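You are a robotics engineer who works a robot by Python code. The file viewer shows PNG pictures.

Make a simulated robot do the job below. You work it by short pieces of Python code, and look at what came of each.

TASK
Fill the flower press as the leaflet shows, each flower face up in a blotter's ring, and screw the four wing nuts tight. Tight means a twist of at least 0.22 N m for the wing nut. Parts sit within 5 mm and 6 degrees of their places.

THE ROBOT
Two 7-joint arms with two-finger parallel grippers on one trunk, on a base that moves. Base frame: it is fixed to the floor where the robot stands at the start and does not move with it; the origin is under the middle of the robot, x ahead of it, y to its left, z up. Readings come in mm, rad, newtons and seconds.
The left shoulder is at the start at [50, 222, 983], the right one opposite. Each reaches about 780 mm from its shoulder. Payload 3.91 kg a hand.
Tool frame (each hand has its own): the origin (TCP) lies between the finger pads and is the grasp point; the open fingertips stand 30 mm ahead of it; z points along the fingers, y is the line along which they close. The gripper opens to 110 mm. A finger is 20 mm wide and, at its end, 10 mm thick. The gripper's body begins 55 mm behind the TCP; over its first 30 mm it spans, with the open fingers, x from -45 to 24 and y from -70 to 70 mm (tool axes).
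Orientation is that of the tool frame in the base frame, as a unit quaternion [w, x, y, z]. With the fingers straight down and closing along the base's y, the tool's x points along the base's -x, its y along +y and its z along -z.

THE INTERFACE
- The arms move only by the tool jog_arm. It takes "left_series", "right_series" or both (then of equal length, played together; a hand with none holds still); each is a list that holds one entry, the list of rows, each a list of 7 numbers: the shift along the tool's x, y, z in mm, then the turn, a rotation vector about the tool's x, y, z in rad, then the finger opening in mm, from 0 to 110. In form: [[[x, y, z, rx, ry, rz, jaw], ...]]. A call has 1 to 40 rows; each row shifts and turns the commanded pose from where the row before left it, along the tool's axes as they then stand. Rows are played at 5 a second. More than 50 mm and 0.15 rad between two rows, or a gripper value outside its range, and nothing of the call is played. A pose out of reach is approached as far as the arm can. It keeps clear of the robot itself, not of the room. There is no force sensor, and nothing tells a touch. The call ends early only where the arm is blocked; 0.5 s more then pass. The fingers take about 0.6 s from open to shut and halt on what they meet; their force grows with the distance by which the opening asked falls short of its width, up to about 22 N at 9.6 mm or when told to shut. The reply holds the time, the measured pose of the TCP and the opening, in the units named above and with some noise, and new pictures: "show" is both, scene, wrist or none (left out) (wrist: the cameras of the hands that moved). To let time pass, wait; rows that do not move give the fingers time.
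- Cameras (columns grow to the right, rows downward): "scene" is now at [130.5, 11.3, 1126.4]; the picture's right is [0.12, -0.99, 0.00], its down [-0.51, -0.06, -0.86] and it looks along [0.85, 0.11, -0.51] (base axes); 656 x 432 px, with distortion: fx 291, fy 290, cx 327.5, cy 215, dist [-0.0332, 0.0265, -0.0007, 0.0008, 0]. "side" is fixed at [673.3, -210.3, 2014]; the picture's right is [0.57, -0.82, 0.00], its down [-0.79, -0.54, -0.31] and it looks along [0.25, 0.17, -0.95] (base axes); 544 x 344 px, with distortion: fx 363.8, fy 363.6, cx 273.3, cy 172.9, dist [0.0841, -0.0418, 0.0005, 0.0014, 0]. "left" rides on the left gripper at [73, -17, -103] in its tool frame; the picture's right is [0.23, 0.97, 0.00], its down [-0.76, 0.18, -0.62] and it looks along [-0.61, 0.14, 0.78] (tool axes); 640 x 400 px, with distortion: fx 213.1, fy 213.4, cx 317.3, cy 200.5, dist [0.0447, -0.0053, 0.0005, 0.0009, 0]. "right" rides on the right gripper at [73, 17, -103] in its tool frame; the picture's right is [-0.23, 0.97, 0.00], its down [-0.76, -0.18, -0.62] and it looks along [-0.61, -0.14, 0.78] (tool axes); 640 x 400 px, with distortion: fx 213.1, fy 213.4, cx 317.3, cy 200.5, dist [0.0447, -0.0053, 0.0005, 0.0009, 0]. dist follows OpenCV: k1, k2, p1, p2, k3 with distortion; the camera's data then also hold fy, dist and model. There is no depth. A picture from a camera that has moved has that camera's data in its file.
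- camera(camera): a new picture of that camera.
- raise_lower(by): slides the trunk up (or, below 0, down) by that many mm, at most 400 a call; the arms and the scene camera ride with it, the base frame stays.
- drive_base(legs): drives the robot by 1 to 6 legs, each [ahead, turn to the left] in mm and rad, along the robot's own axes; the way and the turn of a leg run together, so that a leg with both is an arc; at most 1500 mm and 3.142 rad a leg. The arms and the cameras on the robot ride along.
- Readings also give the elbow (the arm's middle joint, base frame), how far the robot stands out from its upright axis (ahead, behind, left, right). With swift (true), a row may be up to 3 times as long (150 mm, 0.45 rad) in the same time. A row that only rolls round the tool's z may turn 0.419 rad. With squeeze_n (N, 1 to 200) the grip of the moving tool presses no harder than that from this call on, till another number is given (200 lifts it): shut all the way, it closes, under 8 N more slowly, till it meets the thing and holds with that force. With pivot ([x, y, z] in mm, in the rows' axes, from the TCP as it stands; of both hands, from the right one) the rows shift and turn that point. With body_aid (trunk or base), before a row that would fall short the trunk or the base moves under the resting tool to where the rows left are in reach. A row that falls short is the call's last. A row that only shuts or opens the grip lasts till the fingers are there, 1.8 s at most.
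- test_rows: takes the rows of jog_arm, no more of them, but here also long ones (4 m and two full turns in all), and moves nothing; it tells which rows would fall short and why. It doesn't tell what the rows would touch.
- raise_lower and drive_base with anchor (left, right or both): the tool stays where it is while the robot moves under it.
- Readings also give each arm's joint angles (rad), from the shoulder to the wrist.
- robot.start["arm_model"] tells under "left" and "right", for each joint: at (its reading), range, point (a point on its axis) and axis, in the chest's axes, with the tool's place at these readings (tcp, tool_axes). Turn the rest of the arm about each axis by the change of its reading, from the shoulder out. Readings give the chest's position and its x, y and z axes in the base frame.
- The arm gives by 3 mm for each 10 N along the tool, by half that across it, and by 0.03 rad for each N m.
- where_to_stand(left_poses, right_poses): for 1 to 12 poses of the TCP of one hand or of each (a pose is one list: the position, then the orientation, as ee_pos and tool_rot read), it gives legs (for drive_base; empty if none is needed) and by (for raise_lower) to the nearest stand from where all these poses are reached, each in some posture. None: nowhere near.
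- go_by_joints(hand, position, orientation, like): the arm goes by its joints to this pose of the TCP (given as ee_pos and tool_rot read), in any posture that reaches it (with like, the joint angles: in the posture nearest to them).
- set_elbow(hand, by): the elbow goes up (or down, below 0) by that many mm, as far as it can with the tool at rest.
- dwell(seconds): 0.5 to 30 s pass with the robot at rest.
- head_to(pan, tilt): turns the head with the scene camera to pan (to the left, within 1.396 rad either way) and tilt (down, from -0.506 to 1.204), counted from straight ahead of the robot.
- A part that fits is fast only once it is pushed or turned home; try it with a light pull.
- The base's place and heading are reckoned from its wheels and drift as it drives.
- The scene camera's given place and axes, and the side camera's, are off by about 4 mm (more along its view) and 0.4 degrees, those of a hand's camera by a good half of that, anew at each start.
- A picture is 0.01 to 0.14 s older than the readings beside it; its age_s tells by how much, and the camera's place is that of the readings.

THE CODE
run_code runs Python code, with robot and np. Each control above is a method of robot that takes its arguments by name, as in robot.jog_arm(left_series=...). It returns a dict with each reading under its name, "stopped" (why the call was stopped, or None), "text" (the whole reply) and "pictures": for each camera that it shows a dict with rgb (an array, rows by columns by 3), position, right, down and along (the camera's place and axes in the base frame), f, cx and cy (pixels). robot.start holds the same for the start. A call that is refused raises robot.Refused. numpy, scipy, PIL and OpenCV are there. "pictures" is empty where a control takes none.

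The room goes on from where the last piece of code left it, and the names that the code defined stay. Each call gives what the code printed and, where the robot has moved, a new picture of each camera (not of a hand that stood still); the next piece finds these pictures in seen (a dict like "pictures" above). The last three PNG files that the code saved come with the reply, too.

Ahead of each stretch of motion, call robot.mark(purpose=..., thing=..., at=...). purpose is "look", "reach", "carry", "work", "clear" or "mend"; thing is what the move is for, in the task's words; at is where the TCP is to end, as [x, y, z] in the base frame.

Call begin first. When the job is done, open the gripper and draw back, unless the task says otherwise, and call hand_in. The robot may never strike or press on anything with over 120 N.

Request:
begin()

```text
The code runs in /workdir/runs/start0.
time_s: 0.0
left_ee_pos: [360.6, 262.7, 1029.0]
left_tool_rot: [0.0, -0.001, 1.0, 0.0]
left_opening: 109.7
left_joint angles: [2.187, 0.986, -1.529, 1.812, 2.07, -2.011, 0.946]
left_elbow: [196.8, 460.5, 1087.7]
right_ee_pos: [389.1, -109.1, 996.7]
right_tool_rot: [0.0, -0.001, 1.0, 0.0]
right_opening: 110.2
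right_joint angles: [1.829, 0.522, -1.204, 1.728, -1.243, 2.011, -1.82]
right_elbow: [304.8, -355.4, 1059.4]
trunk travel left (down, up): [-225.0, 257.0]
robot x, y, heading: [2.0, 1.9, 0.003]
stands out: [433.0, 293.0, 523.0, 422.0]
chest position: [0.4, 0.6, 983.2]
chest axes: [[1.0, 0.0, 0.0], [0.0, 1.0, 0.0], [0.0, 0.0, 1.0]]
head pan, tilt: [0.124, 0.536]
at 0 s; pictures: scene, right, left, side
```

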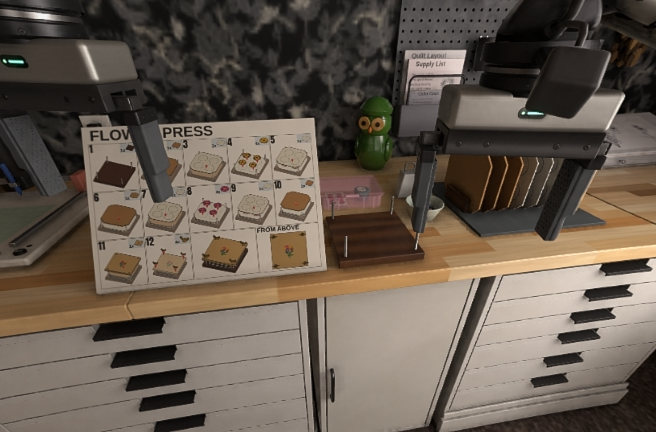

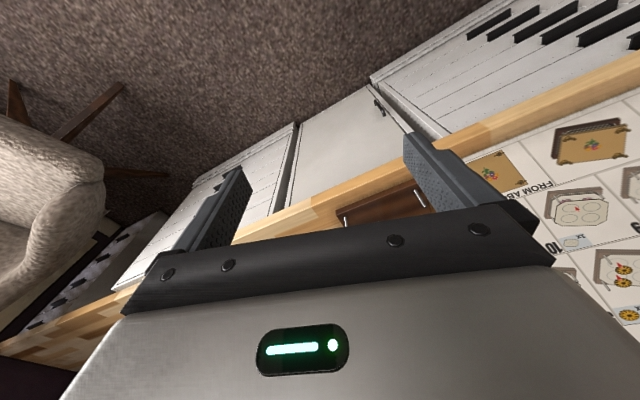

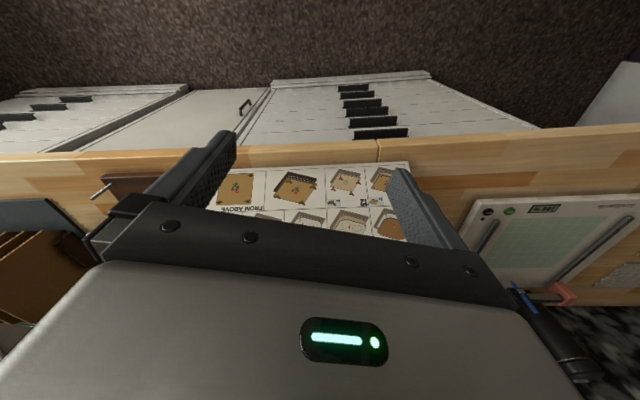

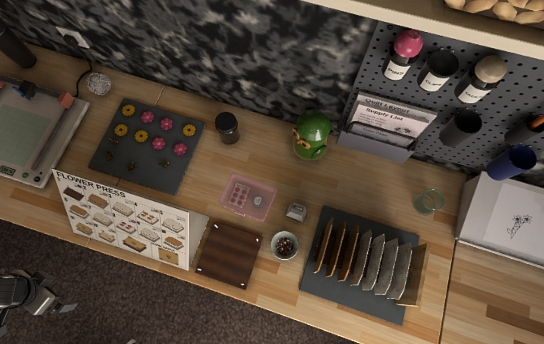

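```python
import numpy as np, cv2
from PIL import Image
print(robot.start.keys())
P=robot.start['pictures']
for k,v in P.items():
    print(k,{a:(b if a!='rgb' else b.shape) for a,b in v.items()})
print(robot.start['arm_model'])
def crop(img,box,s,name):
    x0,y0,x1,y1=box
    im=Image.fromarray(img[y0:y1,x0:x1]).resize((int((x1-x0)*s),int((y1-y0)*s)),Image.LANCZOS)
    im.save(name)
crop(P['scene']['rgb'],(70,105,340,305),4,'a.png')
crop(P['side']['rgb'],(40,80,280,300),5,'b.png')
crop(P['side']['rgb'],(190,160,460,335),4.5,'c.png')
```

```text
dict_keys(['stopped', 'text', 'time_s', 'left_ee_pos', 'left_tool_rot', 'left_opening', 'left_joint angles', 'left_elbow', 'right_ee_pos', 'right_tool_rot', 'right_opening', 'right_joint angles', 'right_elbow', 'trunk travel left (down, up)', 'robot x, y, heading', 'stands out', 'chest position', 'chest axes', 'head pan, tilt', 'pictures', 'arm_model'])
scene {'position': array([ 130.5,   11.3, 1126.4]), 'right': array([ 0.1239, -0.9923,  0.    ]), 'down': array([-0.5064, -0.0632, -0.86  ]), 'along': array([ 0.8534,  0.1066, -0.5103]), 'f': 291.0, 'cx': 327.5, 'cy': 215.0, 'fy': 290.0, 'dist': array([-0.0332,  0.0265, -0.0007,  0.0008,  0.    ]), 'model': 'radial', 'age_s': 0.031, 'rgb': (432, 656, 3)}
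right {'position': array([ 314.2,  -91.6, 1099.8]), 'right': array([2.283e-01, 9.736e-01, 8.000e-04]), 'down': array([ 0.7618, -0.1791,  0.6225]), 'along': array([ 0.6062, -0.1415, -0.7826]), 'f': 213.1, 'cx': 317.3, 'cy': 200.5, 'fy': 213.4, 'dist': array([ 0.0447, -0.0053,  0.0005,  0.0009,  0.    ]), 'model': 'radial', 'age_s': 0.033, 'rgb': (400, 640, 3)}
left {'position': array([ 287.9,  244.4, 1132.9]), 'right': array([-2.278e-01,  9.738e-01, -8.000e-04]), 'down': array([0.7617, 0.1788, 0.6228]), 'along': array([ 0.6065,  0.1412, -0.7824]), 'f': 213.1, 'cx': 317.3, 'cy': 200.5, 'fy': 213.4, 'dist': array([ 0.0447, -0.0053,  0.0005,  0.0009,  0.    ]), 'model': 'radial', 'age_s': 0.055, 'rgb': (400, 640, 3)}
side {'position': array([ 673.3, -210.3, 2014. ]), 'right': array([ 0.5655, -0.8247,  0.    ]), 'down': array([-0.785 , -0.5382, -0.3068]), 'along': array([ 0.253 ,  0.1735, -0.9518]), 'f': 363.8, 'cx': 273.3, 'cy': 172.9, 'fy': 363.6, 'dist': array([ 0.0841, -0.0418,  0.0005,  0.0014,  0.    ]), 'model': 'radial', 'age_s': 0.036, 'rgb': (344, 544, 3)}
{'left': {'at': [2.1876, 0.98681, -1.52908, 1.81148, 2.06979, -2.0101, 0.94667], 'range': [[-1.15192, 2.96706], [-0.40143, 2.56563], [-2.56563, 2.56563], [0.03491, 2.51327], [-2.86234, 2.86234], [-2.00713, 2.00713], [-3.00197, 3.00197]], 'point': [[50.0, 157.8, 0.0], [50.0, 222.2, 0.0], [90.2, 296.7, 28.5], [197.0, 459.5, 105.3], [257.6, 405.4, 153.1], [361.4, 261.7, 236.4], [361.4, 261.7, 181.4]], 'axis': [[0.0, -1.0, 0.0], [-0.5785, 0.0, 0.8157], [-0.4498, -0.8342, -0.319], [0.6064, -0.023, -0.7949], [-0.5296, 0.7339, -0.4253], [-0.811, -0.5851, 0.0003], [0.0002, 0.0002, 1.0]], 'slides': [False, False, False, False, False, False, False], 'tcp': [361.3, 261.7, 46.4], 'tool_axes': [[-1.0, -0.0008, 0.0002], [-0.0008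, 1.0, -0.0002], [-0.0002, -0.0002, -1.0]]}, 'right': {'at': [1.82928, 0.52255, -1.20393, 1.72823, -1.24233, 2.00992, -1.81968], 'range': [[-1.15192, 2.96706], [-0.40143, 2.56563], [-2.56563, 2.56563], [0.03491, 2.51327], [-2.86234, 2.86234], [-2.00713, 2.00713], [-3.00197, 3.00197]], 'point': [[50.0, -157.8, 0.0], [50.0, -222.2, 0.0], [124.8, -266.8, 19.8], [306.5, -354.6, 75.2], [344.7, -281.1, 120.3], [388.4, -109.3, 203.6], [388.4, -109.3, 148.6]], 'axis': [[0.0, -1.0, 0.0], [0.2556, 0.0, -0.9668], [0.8377, -0.4991, 0.2215], [-0.4117, -0.3108, 0.8567], [0.223, 0.8771, 0.4253], [-0.9692, 0.2464, 0.0001], [-0.0001, 0.0002, -1.0]], 'slides': [False, False, False, False, False, False, False], 'tcp': [388.4, -109.3, 13.6], 'tool_axes': [[-1.0, 0.0001, 0.0001], [0.0001, 1.0, 0.0002], [-0.0001, 0.0002, -1.0]]}}
at 0 s; pictures: a.png, b.png, c.png
```

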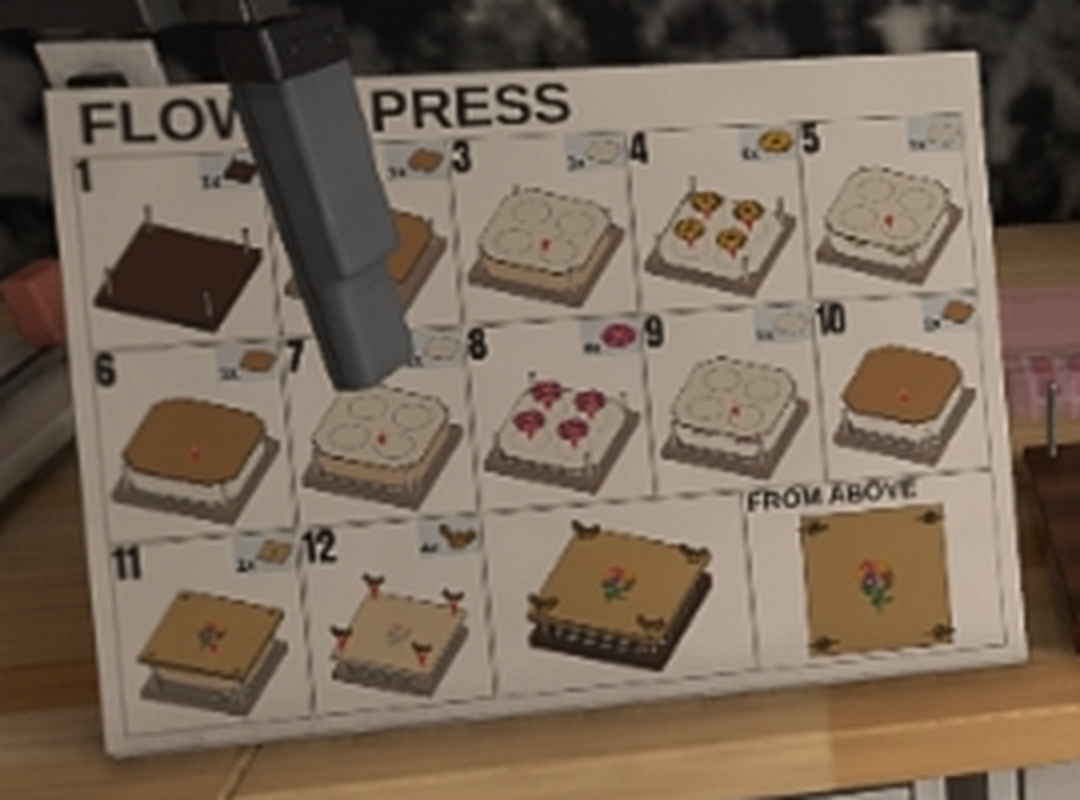

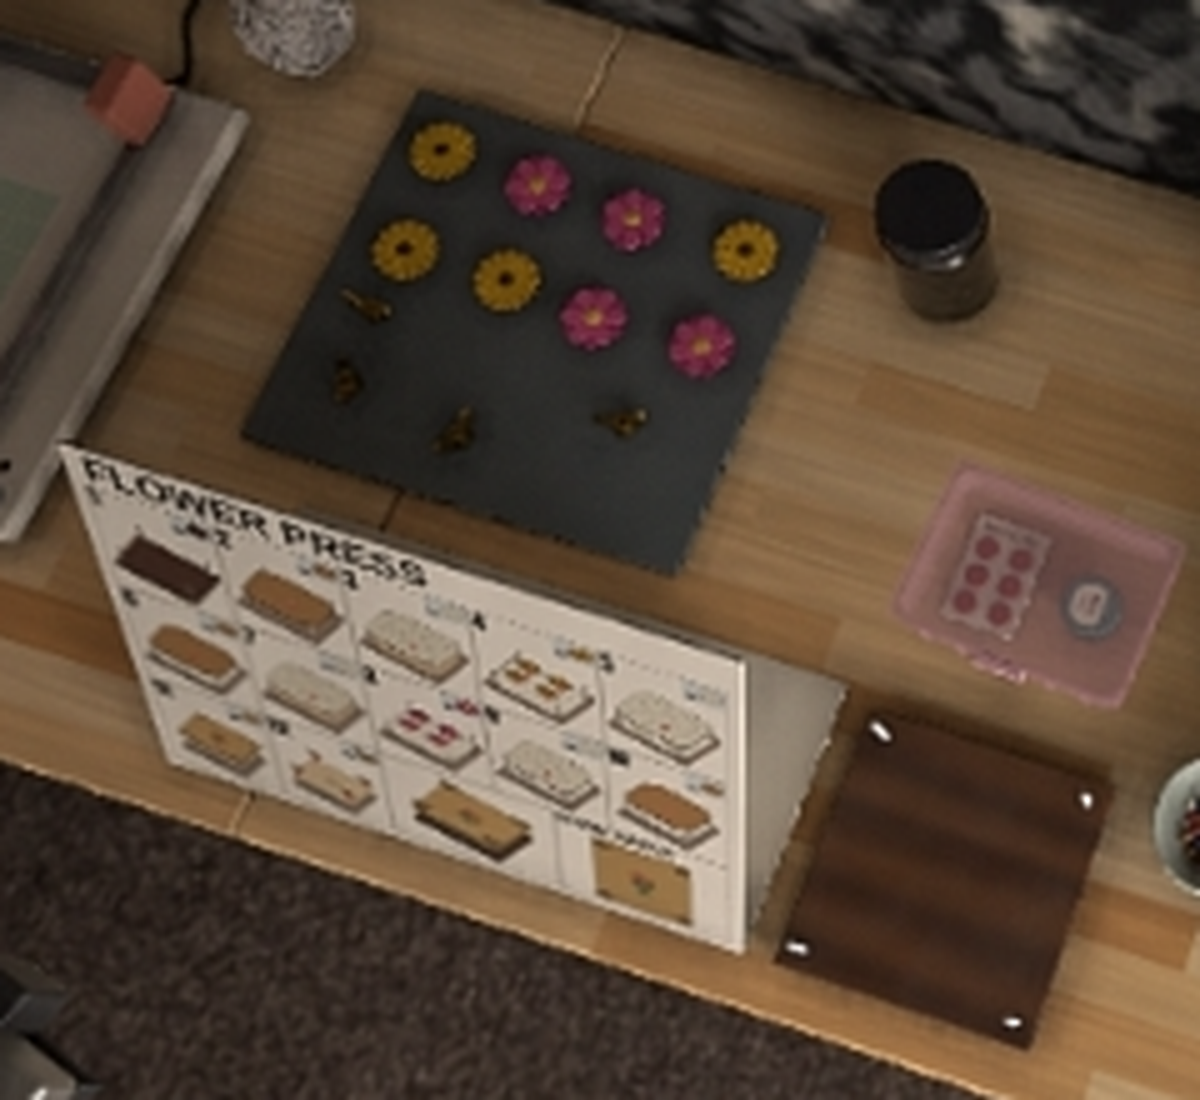

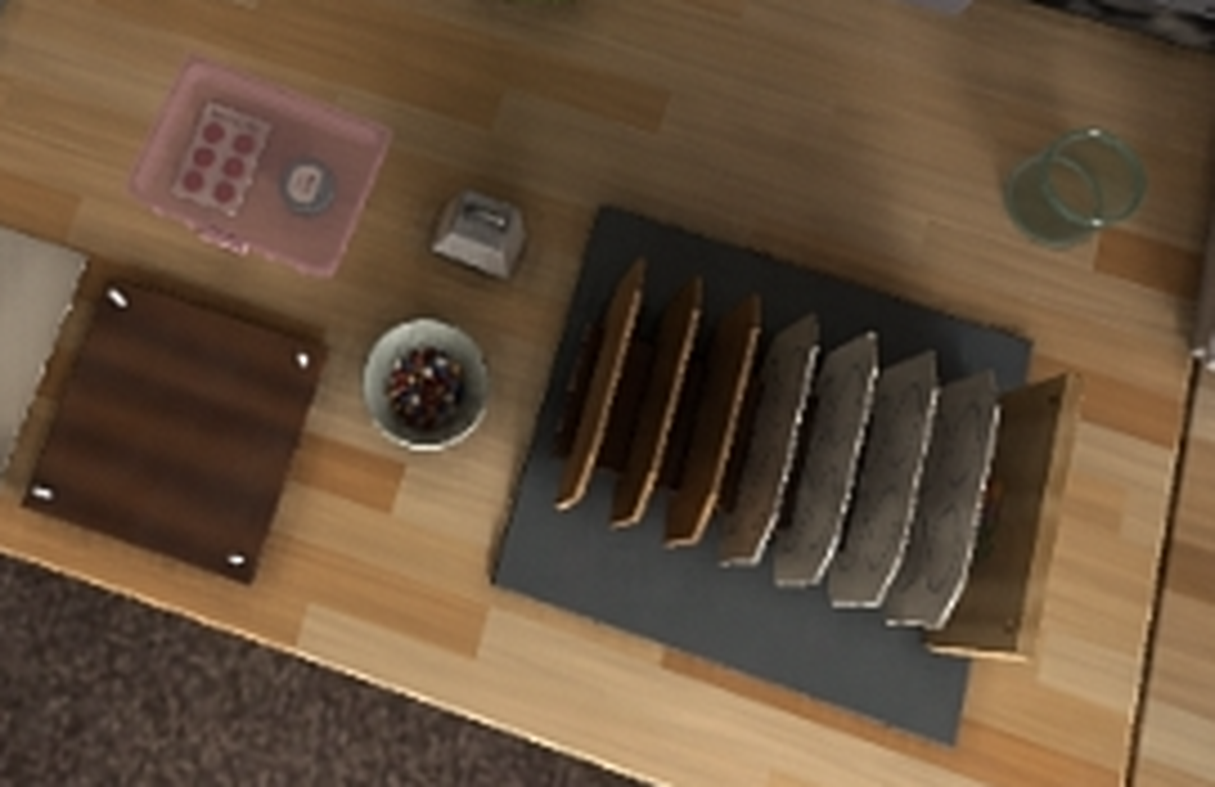

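```python
from scipy.spatial.transform import Rotation as Rot
from scipy.optimize import least_squares
import time
def camK(c): return np.array([[c['f'],0,c['cx']],[0,c.get('fy',c['f']),c['cy']],[0,0,1.]])
def camR(c):
    M=np.array([c['right'],c['down'],c['along']],float)
    U,S,Vt=np.linalg.svd(M); return U@Vt
def proj(c,X):
    X=np.atleast_2d(np.array(X,float)); Xc=(X-c['position'])@camR(c).T
    uv,_=cv2.projectPoints(Xc.reshape(-1,1,3),np.zeros(3),np.zeros(3),camK(c),np.array(c['dist'],float))
    return uv.reshape(-1,2)
def ray(c,uv):
    uv=np.array(uv,float).reshape(-1,1,2)
    n=cv2.undistortPointsIter(uv,camK(c),np.array(c['dist'],float),None,None,(cv2.TERM_CRITERIA_COUNT|cv2.TERM_CRITERIA_EPS,100,1e-9)).reshape(-1,2)
    d=np.c_[n,np.ones(len(n))]@camR(c)
    return d/np.linalg.norm(d,axis=1,keepdims=True)
def onz(c,uv,z):
    d=ray(c,uv); t=(z-c['position'][2])/d[:,2]
    return np.squeeze(c['position']+d*t[:,None])
def tri(obs):
    A=np.zeros((3,3));b=np.zeros(3)
    for c,uv in obs:
        d=ray(c,uv)[0]; M=np.eye(3)-np.outer(d,d); A+=M; b+=M@c['position']
    X=np.linalg.solve(A,b)
    return X,[np.round(proj(c,X)[0]-uv,1) for c,uv in obs]
def avg(cam,n=6):
    cs=[robot.camera(camera=cam)['pictures'][cam] for i in range(n)]
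    c=dict(cs[0]); c['rgb']=np.mean([k['rgb'].astype(float) for k in cs],0).round().astype(np.uint8)
    for key in ['position','right','down','along']: c[key]=np.mean([k[key] for k in cs],0)
    return c
def zoom(c,box,s,name,gamma=1.0,grid=10,pts=None,gain=1.0):
    img=c['rgb'] if isinstance(c,dict) else c
    x0,y0,x1,y1=box
    im=cv2.resize(img[y0:y1,x0:x1],None,fx=s,fy=s,interpolation=cv2.INTER_CUBIC)
    im=(255*np.clip(gain*(im/255.),0,1)**gamma).astype(np.uint8)
    im=np.ascontiguousarray(im)
    if grid:
        for x in range((x0//grid+1)*grid,x1,grid):
            X=int((x-x0+0.5)*s); cv2.line(im,(X,0),(X,7),(0,255,255),1); cv2.putText(im,str(x),(X-12,19),0,0.38,(0,255,255),1)
        for y in range((y0//grid+1)*grid,y1,grid):
            Y=int((y-y0+0.5)*s); cv2.line(im,(0,Y),(7,Y),(0,255,255),1); cv2.putText(im,str(y),(9,Y+4),0,0.38,(0,255,255),1)
    if pts is not None:
        for p in np.atleast_2d(pts):
            if np.all(np.isfinite(p)) and abs(p).max()<1e4:
                cv2.circle(im,(int(round((p[0]-x0+0.5)*s-0.5)),int(round((p[1]-y0+0.5)*s-0.5))),2,(0,255,0),-1)
    Image.fromarray(im).save(name)
    return im
np.set_printoptions(precision=2,suppress=True,linewidth=160)
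S0=avg('scene',8); D0=avg('side',8)
print(S0['position'],D0['position'])
zoom(S0,(310,180,440,280),8,'a.png',0.7)
zoom(D0,(185,210,275,300),10,'b.png',0.7)
zoom(S0,(420,120,630,260),5.5,'c.png',0.7)
```

```text
[ 130.5   11.3 1126.4] [ 673.3 -210.3 2014. ]
at 0 s; pictures: a.png, b.png, c.png
```

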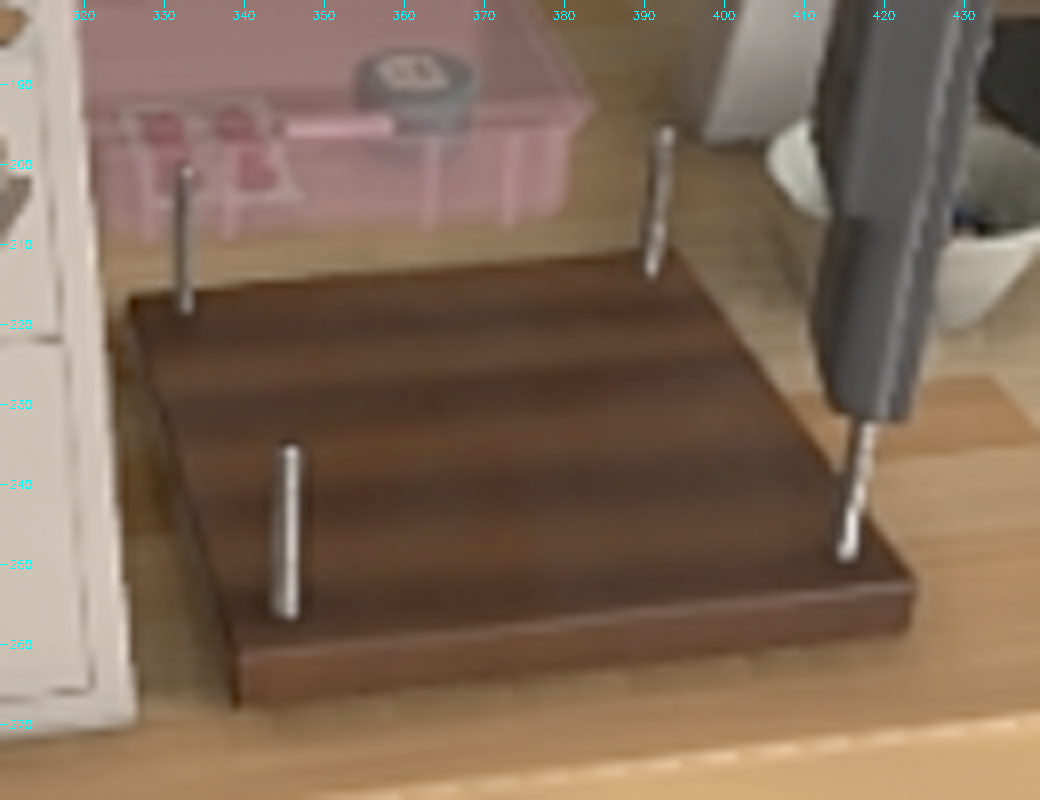

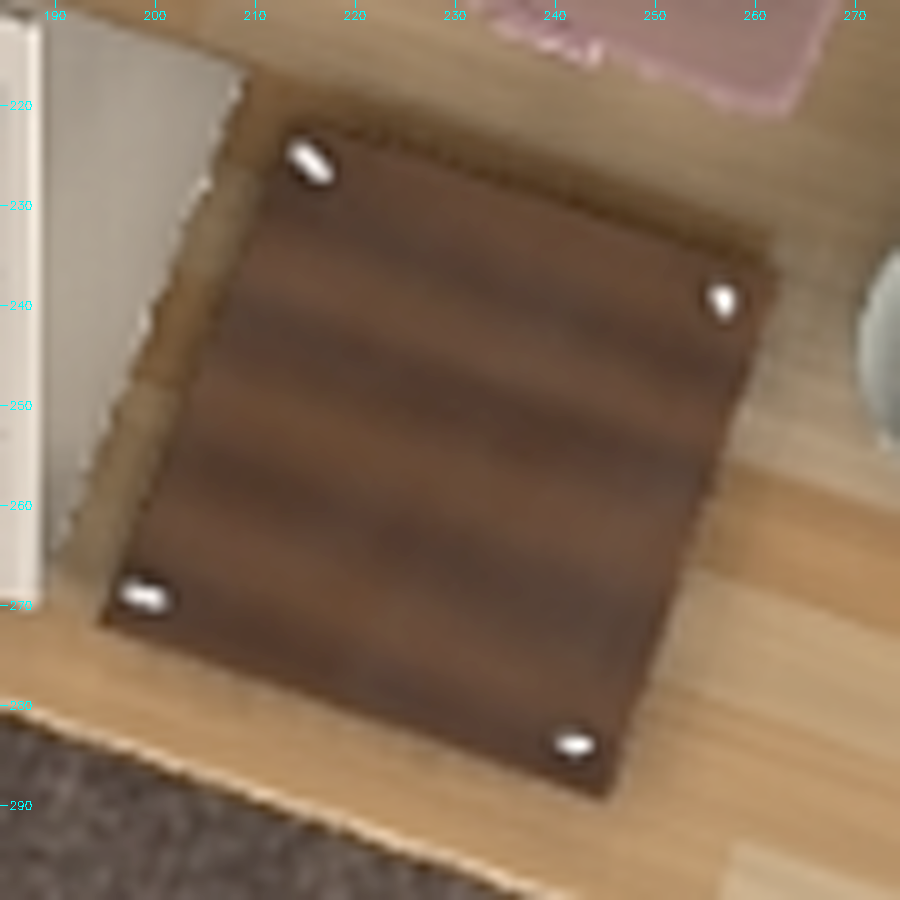

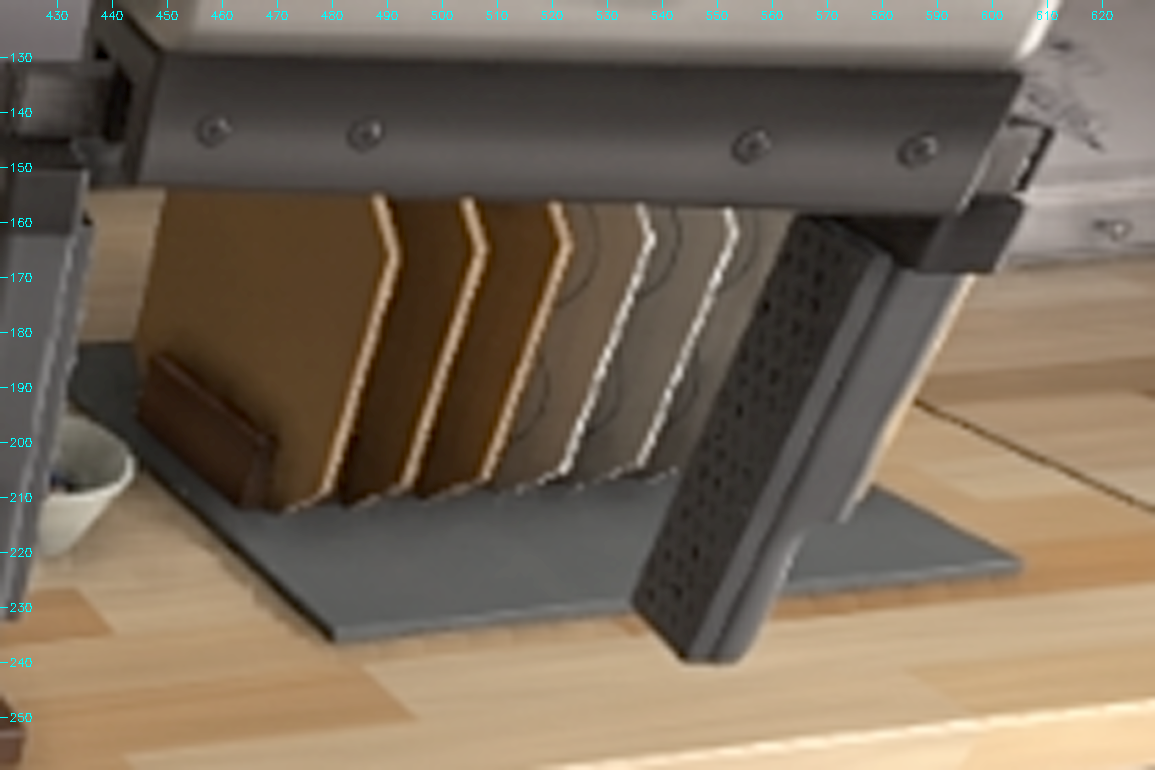

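```python
def px(box,s,X,Y): return np.array([box[0]+(X+0.5)/s-0.5, box[1]+(Y+0.5)/s-0.5])
bs=(310,180);bd=(185,210)
pairs={'FL':((238,652),(97,625)),'FR':((917,580),(607,799)),'BR':((675,248),(780,268)),'BL':((128,298),(282,120)),
'tFL':((290,449),(130,593)),'bFL':((287,615),(160,600)),'tBL':((187,168),(297,150)),'bBL':((184,312),(325,176)),'tBR':((667,130),(719,292)),'bBR':((653,276),(726,308)),'bFR':((847,556),(587,746))}
for k,(a,b) in pairs.items():
    print(k,*tri([(S0,px(bs,8,*a)),(D0,px(bd,10,*b))]))
print('mat',tri([(S0,px((420,120),5.5,335,628)),(D0,px((190,160),4.5,497,583))]))
print('mat',tri([(S0,px((420,120),5.5,1022,563)),(D0,px((190,160),4.5,955,743))]))
print('leaflet TR',tri([(S0,px((70,105),4,975,53)),(D0,px((40,80),5,745,660))]))
print('leaflet BR',tri([(S0,px((70,105),4,1027,660)),(D0,px((40,80),5,745,952))]))
print('leaflet TL',tri([(S0,px((70,105),4,46,92)),(D0,px((40,80),5,61,445))]))
print('leaflet BL',tri([(S0,px((70,105),4,108,757)),(D0,px((40,80),5,173,765))]))
zoom(D0,(295,195,440,330),8,'a.png',0.7)
zoom(D0,(85,90,215,200),9,'b.png',0.6)
```

```text
FL [575.04  41.71 756.16] [array([0.9, 0.3]), array([-0.4, -0.4])]
FR [ 626.23 -129.59  754.99] [array([1. , 0.3]), array([-0.4, -0.5])]
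BR [798.55 -78.94 752.83] [array([0.3, 0.1]), array([-0.1, -0.1])]
BL [742.45  92.46 754.84] [array([0., 0.]), array([-0., -0.])]
tFL [592.5   30.56 805.54] [array([1.5, 0.4]), array([-0.7, -0.6])]
bFL [592.87  30.32 754.46] [array([1.1, 0.3]), array([-0.5, -0.5])]
tBL [734.57  71.95 805.36] [array([0.8, 0.2]), array([-0.5, -0.3])]
bBL [735.48  71.39 754.65] [array([1.2, 0.3]), array([-0.7, -0.5])]
tBR [775.88 -70.61 806.02] [array([1. , 0.3]), array([-0.5, -0.5])]
bBR [776.98 -71.01 754.14] [array([0.5, 0.1]), array([-0.3, -0.3])]
bFR [ 635.85 -113.9   753.82] [array([1.3, 0.4]), array([-0.5, -0.6])]
mat (array([ 729.37, -277.13,  742.81]), [array([1.2, 0.3]), array([-0.4, -0.7])])
mat (array([ 823.98, -601.34,  742.31]), [array([-0.1, -0. ]), array([0., 0.])])
leaflet TR (array([713.08, 109.71, 998.89]), [array([1.3, 0.4]), array([-0.8, -0.5])])
leaflet BR (array([568.11,  65.93, 737.19]), [array([1.1, 0.3]), array([-0.5, -0.4])])
leaflet TL (array([592.59, 509.86, 998.3 ]), [array([0.9, 0.3]), array([-0.5, -0. ])])
leaflet BL (array([447.49, 465.41, 740.9 ]), [array([1.7, 0.1]), array([-0.8, -0.1])])
at 0 s; pictures: a.png, b.png
```

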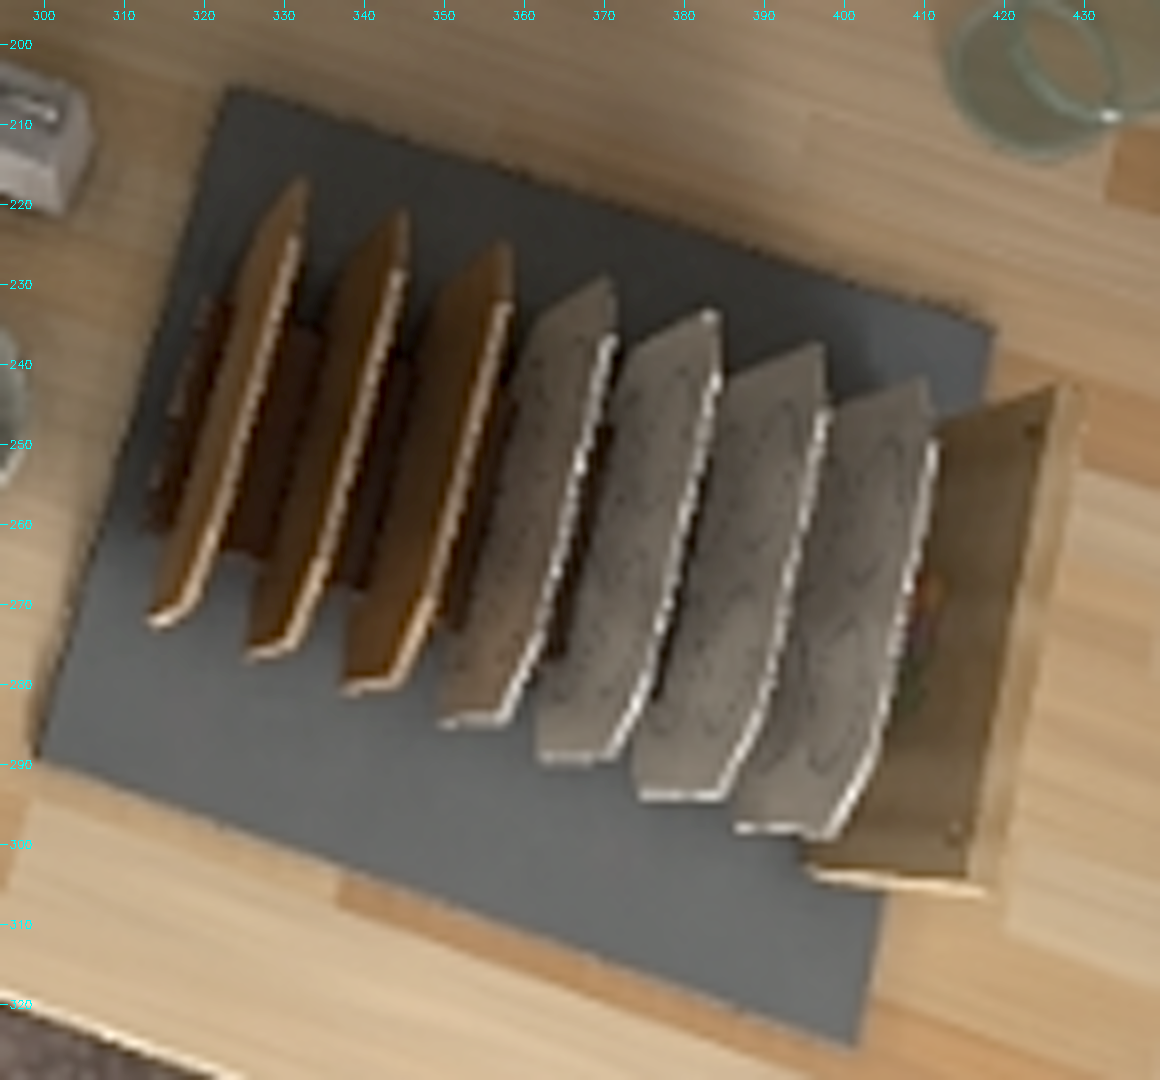

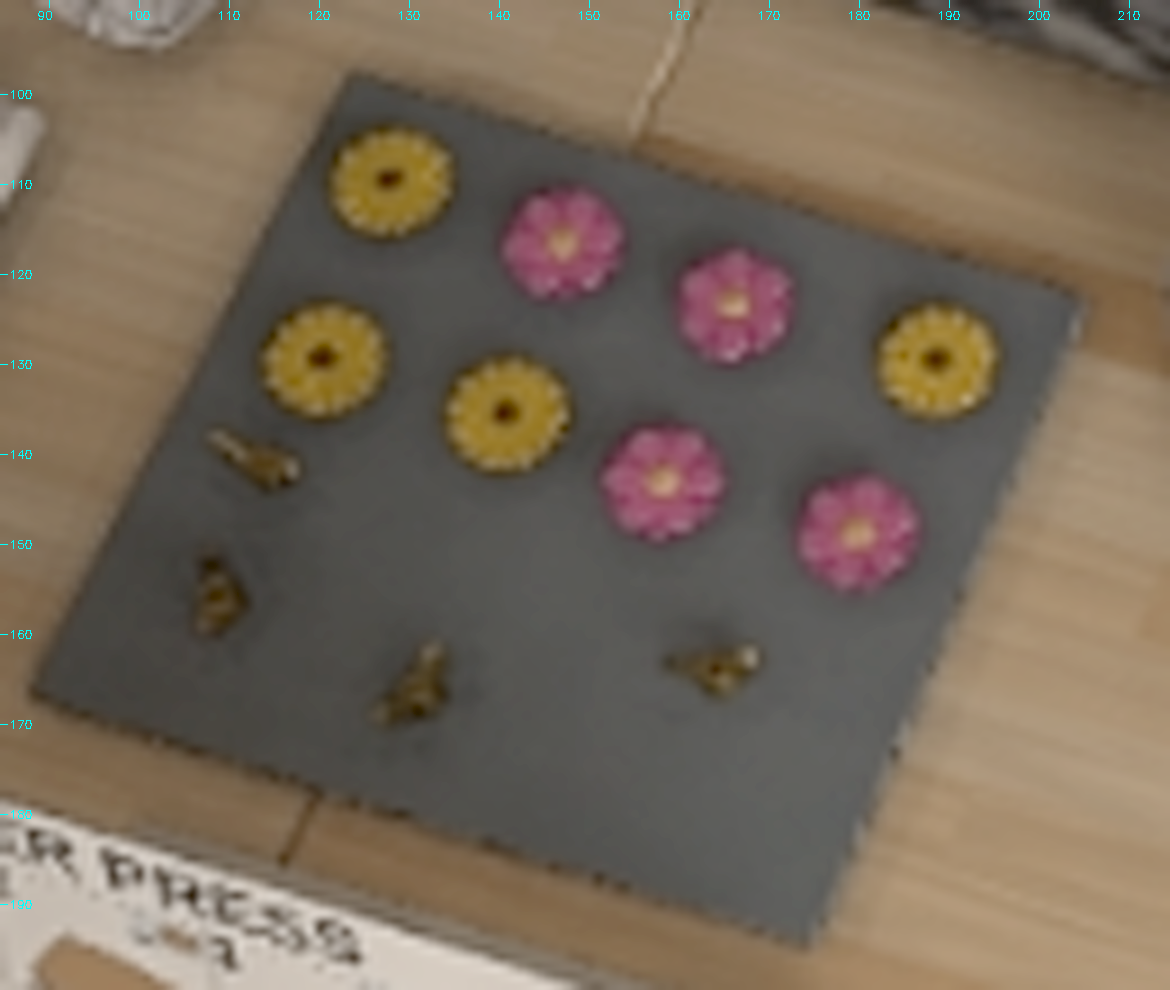

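```python
TH=np.radians(16.5)
U=np.array([np.cos(TH),np.sin(TH),0]);V=np.array([-np.sin(TH),np.cos(TH),0]);Z=np.array([0,0,1.])
O=np.array([685.3,-20.7,0])
def cf(X): X=np.array(X,float); return np.stack([(X-O)@U,(X-O)@V,X[...,2]],-1)
def wf(c): c=np.array(c,float); return O+c[...,0:1]*U+c[...,1:2]*V+c[...,2:3]*Z
for k,(a,b) in pairs.items(): print(k,cf(tri([(S0,px(bs,8,*a)),(D0,px(bd,10,*b))])[0]))
for n,p in dict(TR=[713.08,109.71,998.89],BR=[568.11,65.93,737.19],TL=[592.59,509.86,998.3],BL=[447.49,465.41,740.9]).items(): print('leaf',n,cf(p))
print('leaf base back right',cf(onz(D0,px(bd,10,246,75),740)))
b=(85,90)
for n,p,z in [('y1',(390,181),750),('p1',(562,243),750),('p2',(734,305),750),('y2',(936,359),750),('y3',(323,358),750),('y4',(506,413),750),('p3',(662,481),750),('p4',(857,532),750),('n1',(262,468),750),('n2',(217,600),750),('n3',(420,692),750),('n4',(720,672),750),('m',(350,72),742),('m',(1082,295),742),('m',(810,946),742),('m',(30,692),742),('ydiamL',(260,358),750),('ydiamR',(388,358),750)]:
    print(n,cf(onz(D0,px(b,9,*p),z)),onz(D0,px(b,9,*p),z))
b=(295,195)
for n,p,z in [('m',(232,87),742),('m',(995,328),742),('m',(858,1048),742),('m',(35,757),742)]: print(n,cf(onz(D0,px(b,8,*p),z)))
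for z in [900,910,920]:
  print(z)
  for n,p,q in [('c1',(296,238),(208,550)),('c2',(399,272),(322,575)),('c3',(504,305),(430,603)),('b1',(609,338),(541,640)),('b2',(716,375),(655,670)),('b3',(824,410),(765,705)),('b4',(933,442),(879,738)),('lid',(1075,385),(995,893))]:
    print(n,cf(onz(D0,px(b,8,*p),z)),cf(onz(D0,px(b,8,*q),z)))
print('edge',cf(onz(D0,px(bd,10,0,715),738)),cf(onz(D0,px(bd,10,570,899),738)))
for n,uv,z in [('bowl',(284.5,245.5),785),('box',(232,173),775),('box',(277,189),775),('box',(264,221),775),('box',(219,202),775),('jar',(226,122),850),('owl',(315,125),930),('cowbell',(297,208),800),('glass',(433,199),850)]: print(n,cf(onz(D0,uv,z)))
print('robot',cf([0,0,0]))
```

```text
FL [-87.99  91.15 756.16]
FR [-87.56 -87.63 754.99]
BR [ 92.05 -88.   752.83]
BL [ 86.94  92.26 754.84]
tFL [-74.42  75.51 805.54]
bFL [-74.13  75.17 754.46]
tBL [ 73.56  74.84 805.36]
bBL [ 74.27  74.05 754.65]
tBR [ 72.68 -73.58 806.02]
bBR [ 73.62 -74.28 754.14]
bFR [-73.88 -75.32 753.82]
leaf TR [ 63.67 117.15 998.89]
leaf BR [-87.76 116.35 737.19]
leaf TL [ 61.8  535.04 998.3 ]
leaf BL [-89.95 533.63 740.9 ]
leaf base back right [ 99.76 113.15 740.  ]
y1 [392.71 553.43 750.  ] [904.66 621.47 750.  ]
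p1 [388.65 473.69 750.  ] [923.41 543.87 750.  ]
p2 [384.6  394.38 750.  ] [942.06 466.67 750.  ]
y2 [387.87 305.01 750.  ] [970.56 381.91 750.  ]
y3 [309.16 545.23 750.  ] [826.87 589.88 750.  ]
y4 [309.75 463.98 750.  ] [850.51 512.14 750.  ]
p3 [301.54 391.19 750.  ] [863.32 440.02 750.  ]
p4 [305.32 306.67 750.  ] [890.95 360.05 750.  ]
n1 [256.31 547.55 750.  ] [775.54 577.1  750.  ]
n2 [197.97 539.52 750.  ] [721.89 552.83 750.  ]
n3 [186.77 446.08 750.  ] [737.68 460.05 750.  ]
n4 [231.57 335.77 750.  ] [811.97 367.01 750.  ]
m [437.97 595.72 742.  ] [936.04 674.88 742.  ]
m [437.62 260.47 742.  ] [1030.92  353.33  742.  ]
m [137.66 259.56 742.  ] [743.58 267.27 742.  ]
m [140.77 596.75 742.  ] [650.79 591.46 742.  ]
ydiamL [301.1  569.57 750.  ] [812.24 610.93 750.  ]
ydiamR [317.48 520.05 750.  ] [842.01 568.1  750.  ]
m [ 263.95 -259.85  742.  ]
m [ 263.59 -596.67  742.  ]
m [ -34.26 -596.54  742.  ]
m [ -33.42 -256.86  742.  ]
900
c1 [ 173.67 -288.58  900.  ] [  51.71 -287.38  900.  ]
c2 [ 173.3  -329.03  900.  ] [  56.28 -329.49  900.  ]
c3 [ 173.56 -369.66  900.  ] [  59.13 -369.4   900.  ]
b1 [ 173.83 -409.83  900.  ] [  59.27 -410.67  900.  ]
b2 [ 172.89 -450.56  900.  ] [  62.15 -451.94  900.  ]
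b3 [ 172.81 -490.97  900.  ] [  62.9  -491.75  900.  ]
b4 [ 173.94 -531.01  900.  ] [  64.78 -532.3   900.  ]
lid [ 211.08 -576.24  900.  ] [  26.63 -580.19  900.  ]
910
c1 [ 171.53 -287.59  910.  ] [  50.66 -286.4   910.  ]
c2 [ 171.16 -327.68  910.  ] [  55.18 -328.13  910.  ]
c3 [ 171.41 -367.94  910.  ] [  58.01 -367.69  910.  ]
b1 [ 171.68 -407.75  910.  ] [  58.15 -408.58  910.  ]
b2 [ 170.75 -448.11  910.  ] [  61.01 -449.48  910.  ]
b3 [ 170.67 -488.16  910.  ] [  61.74 -488.94  910.  ]
b4 [ 171.79 -527.85  910.  ] [  63.61 -529.12  910.  ]
lid [ 208.6  -572.67  910.  ] [  25.81 -576.58  910.  ]
920
c1 [ 169.38 -286.6   920.  ] [  49.61 -285.42  920.  ]
c2 [ 169.02 -326.32  920.  ] [  54.09 -326.78  920.  ]
c3 [ 169.27 -366.22  920.  ] [  56.89 -365.97  920.  ]
b1 [ 169.53 -405.68  920.  ] [  57.03 -406.5   920.  ]
b2 [ 168.61 -445.67  920.  ] [  59.87 -447.03  920.  ]
b3 [ 168.53 -485.35  920.  ] [  60.59 -486.12  920.  ]
b4 [ 169.64 -524.68  920.  ] [  62.44 -525.94  920.  ]
lid [ 206.12 -569.1   920.  ] [  24.98 -572.98  920.  ]
edge [-125.21  113.12  738.  ] [-121.79  -86.82  738.  ]
bowl [  81.67 -169.82  785.  ]
box [268.76  85.02 775.  ]
box [261.82 -86.17 775.  ]
box [139.93 -78.38 775.  ]
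box [155.05  91.74 775.  ]
jar [419.2  153.13 850.  ]
owl [ 465.12 -149.49  930.  ]
cowbell [ 212.51 -172.98  800.  ]
glass [ 366.28 -581.43  850.  ]
robot [-651.2   214.48    0.  ]
at 0 s; pictures: none, as the robot has not moved
```

```python
AM=robot.start['arm_model']
def quat(R):
    q=Rot.from_matrix(R).as_quat(); return [float(q[3]),float(q[0]),float(q[1]),float(q[2])]
def qR(q): return Rot.from_quat([q[1],q[2],q[3],q[0]]).as_matrix()
def toolR(z,y):
    z=np.array(z,float);z/=np.linalg.norm(z);y=np.array(y,float);y=y-z*(y@z);y/=np.linalg.norm(y)
    return np.c_[np.cross(y,z),y,z]
for cam in ['right','left']:
    c=P[cam]
    for z in [0,300]: print(cam,z,onz(c,[(0,0),(160,0),(320,0),(480,0),(639,0)],z)[:,:2].round().tolist())
Rd=toolR(-Z,V)
def pose(c,R): return [float(x) for x in wf(c)]+quat(R)
for name,L in [('y1',[pose([393,553,775],Rd)]),('p4',[pose([305,305,775],Rd)]),('y1+press',[pose([393,553,775],Rd),pose([0,0,790],Rd)]),('y1 tilt',[pose([393,553,775],toolR(-Z+0.6*U,V))]),('far',[pose([470,0,775],Rd)]),('u300',[pose([300,0,775],Rd)])]:
    try:
        r=robot.where_to_stand(left_poses=L); print(name,r['text'])
    except Exception as e: print(name,e)
```

```text
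right 0 [[4.0, -1195.0], [118.0, -639.0], [245.0, -65.0], [388.0, 504.0], [532.0, 1047.0]]
right 300 [[89.0, -894.0], [172.0, -490.0], [264.0, -72.0], [368.0, 342.0], [473.0, 736.0]]
left 0 [[508.0, -920.0], [358.0, -353.0], [213.0, 236.0], [85.0, 826.0], [-30.0, 1391.0]]
left 300 [[449.0, -612.0], [340.0, -195.0], [233.0, 238.0], [138.0, 672.0], [54.0, 1087.0]]
y1 legs: None
by: None
p4 legs: [[225.0, 0.0], [0.0, -0.524]]
by: 0.0
y1+press legs: None
by: None
y1 tilt legs: [[0.0, 0.983], [270.4, 0.0], [0.0, -1.506]]
by: 0.0
far legs: None
by: None
u300 legs: [[0.0, -0.644], [375.0, 0.0], [0.0, -0.403]]
by: 0.0
at 0 s; pictures: scene, side
```

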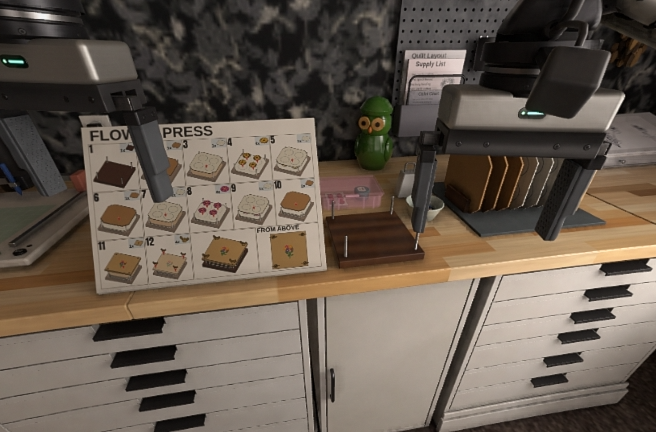

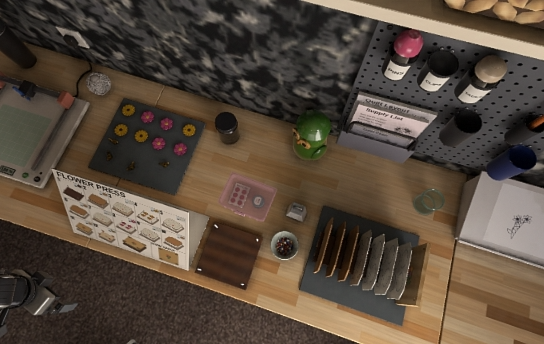

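```python
def legs_end(legs,s=(0,0,0)):
    x,y,h=s
    for d,t in legs:
        if abs(t)<1e-6: x+=d*np.cos(h);y+=d*np.sin(h)
        else:
            x+=d/t*(np.sin(h+t)-np.sin(h)); y+=d/t*(-np.cos(h+t)+np.cos(h)); h+=t
    return x,y,h
t0=time.time()
for c in [[330,553,775],[360,553,775],[360,450,775],[375,350,775],[350,300,775],[370,200,775],[380,100,775],[360,0,775],[340,-100,775],[390,305,775],[400,0,775]]:
    r=robot.where_to_stand(left_poses=[pose(c,Rd)])
    if r['legs'] is None: print(c,None);continue
    x,y,h=legs_end(r['legs']); print(c,cf([x,y,0])[:2],np.degrees(h-TH).round(),r['by'])
print(time.time()-t0)
```

```text
[330, 553, 775] None
[360, 553, 775] None
[360, 450, 775] None
[375, 350, 775] None
[350, 300, 775] None
[370, 200, 775] None
[380, 100, 775] None
[360, 0, 775] None
[340, -100, 775] [-427.61  -86.57] -76.0 0.0
[390, 305, 775] None
[400, 0, 775] None
5.809123754501343
at 0 s; pictures: scene, side
```

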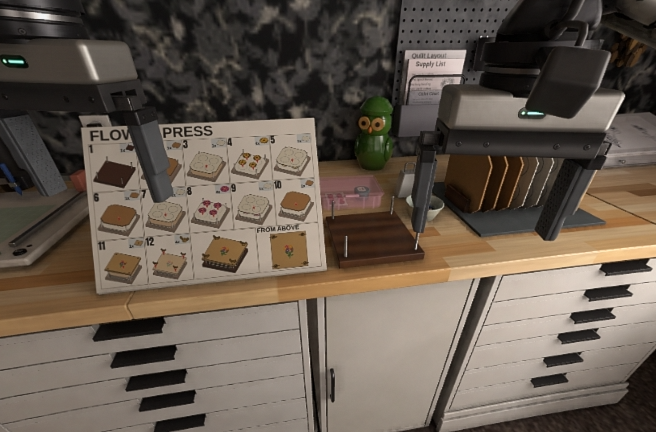

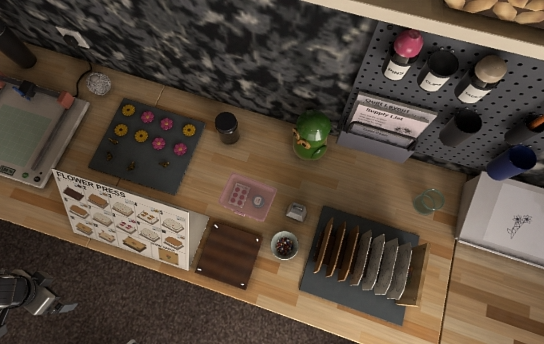

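```python
robot.mark(purpose='look',thing='room between the base and the counter',at=[389,-109,997])
r=robot.head_to(pan=0.124,tilt=1.204)
S1=avg('scene',4)
zoom(S1,(0,0,656,432),1.8,'a.png',0.6,grid=50)
print(S1['position'],S1['along'])
```

```text
[  96.1    7.  1075.6] [ 0.36  0.05 -0.93]
at 1 s; pictures: scene, side, a.png
```

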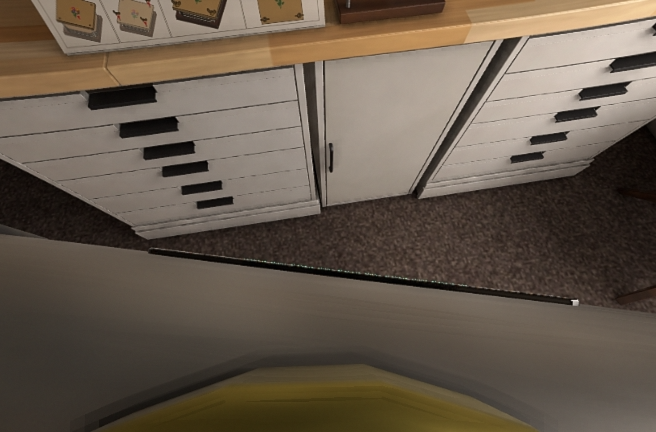

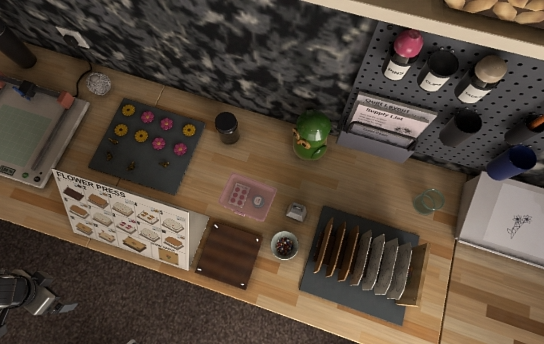

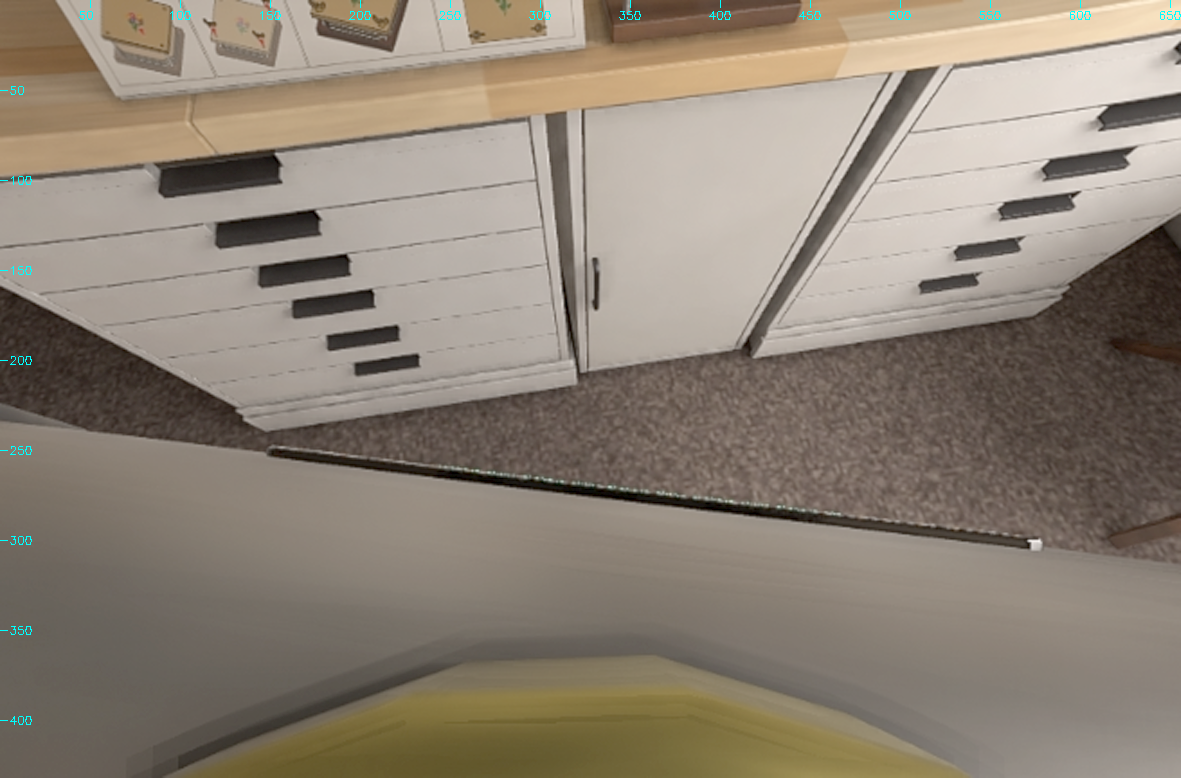

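```python
for uv in [(148,239),(320,213),(326,207),(408,194),(419,198),(575,175),(618,191),(618,301)]: print(uv,cf(onz(S1,uv,0)))
def fk(side,q,full=False):
    m=AM[side]; R=np.eye(3); t=np.zeros(3); pts=[];axs=[]
    for i in range(7):
        a=np.array(m['axis'][i],float);a/=np.linalg.norm(a);p=np.array(m['point'][i],float)
        pts.append(R@p+t);axs.append(R@a)
        Ri=cv2.Rodrigues(a*(q[i]-m['at'][i]))[0]
        t=R@(p-Ri@p)+t; R=R@Ri
    tcp=R@np.array(m['tcp'])+t; Rt=R@np.array(m['tool_axes']).T
    return (tcp,Rt,np.array(pts),np.array(axs)) if full else (tcp,Rt)
for s in ['left','right']:
    tcp,Rt,pts,ax=fk(s,[0]*7,True); print(s,tcp,'\n',Rt,'\n',pts,'\n',ax)
# max shoulder-wrist distance
for e in [0.035,0.2,0.4,0.6,0.8]:
    tcp,Rt,pts,ax=fk('left',[0,0,0,e,0,0,0],True); print(e,np.linalg.norm(pts[5]-pts[1]))
```

```text
(148, 239) [-128.04  829.59    0.  ]
(320, 213) [-129.01  153.42    0.  ]
(326, 207) [-107.24  125.67    0.  ]
(408, 194) [-104.75 -214.67    0.  ]
(419, 198) [-129.57 -254.28    0.  ]
(575, 175) [-133.72 -936.73    0.  ]
(618, 191) [ -233.09 -1071.79     0.  ]
(618, 301) [-637.96 -841.94    0.  ]
left [  50.04  222.27 -775.66] 
 [[-1.  0.  0.]
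 [ 0.  1. -0.]
 [-0. -0. -1.]] 
 [[  50.    157.8     0.  ]
 [  50.    222.2     0.  ]
 [  50.    222.16  -89.32]
 [  69.99  222.17 -297.67]
 [  50.09  222.17 -389.8 ]
 [  50.1   222.24 -585.66]
 [  50.1   222.25 -640.66]] 
 [[ 0. -1.  0.]
 [ 1.  0.  0.]
 [-0.  0.  1.]
 [-0. -1.  0.]
 [-0.  0.  1.]
 [-0. -1.  0.]
 [-0.  0.  1.]]
right [  50.02 -222.25 -775.66] 
 [[-1. -0.  0.]
 [-0.  1.  0.]
 [-0.  0. -1.]] 
 [[  50.   -157.8     0.  ]
 [  50.   -222.2     0.  ]
 [  50.02 -222.23  -89.31]
 [  70.   -222.18 -297.62]
 [  49.99 -222.25 -389.79]
 [  50.   -222.23 -585.66]
 [  50.01 -222.22 -640.66]] 
 [[ 0. -1.  0.]
 [-1.  0.  0.]
 [ 0. -0. -1.]
 [ 0. -1.  0.]
 [-0.  0. -1.]
 [ 0. -1. -0.]
 [ 0.  0. -1.]]
0.035 586.272641582165
0.2 586.7213446249334
0.4 581.9176647935426
0.6 571.3012909047823
0.8 554.9783917680604
at 1 s; pictures: none, as the robot has not moved
```

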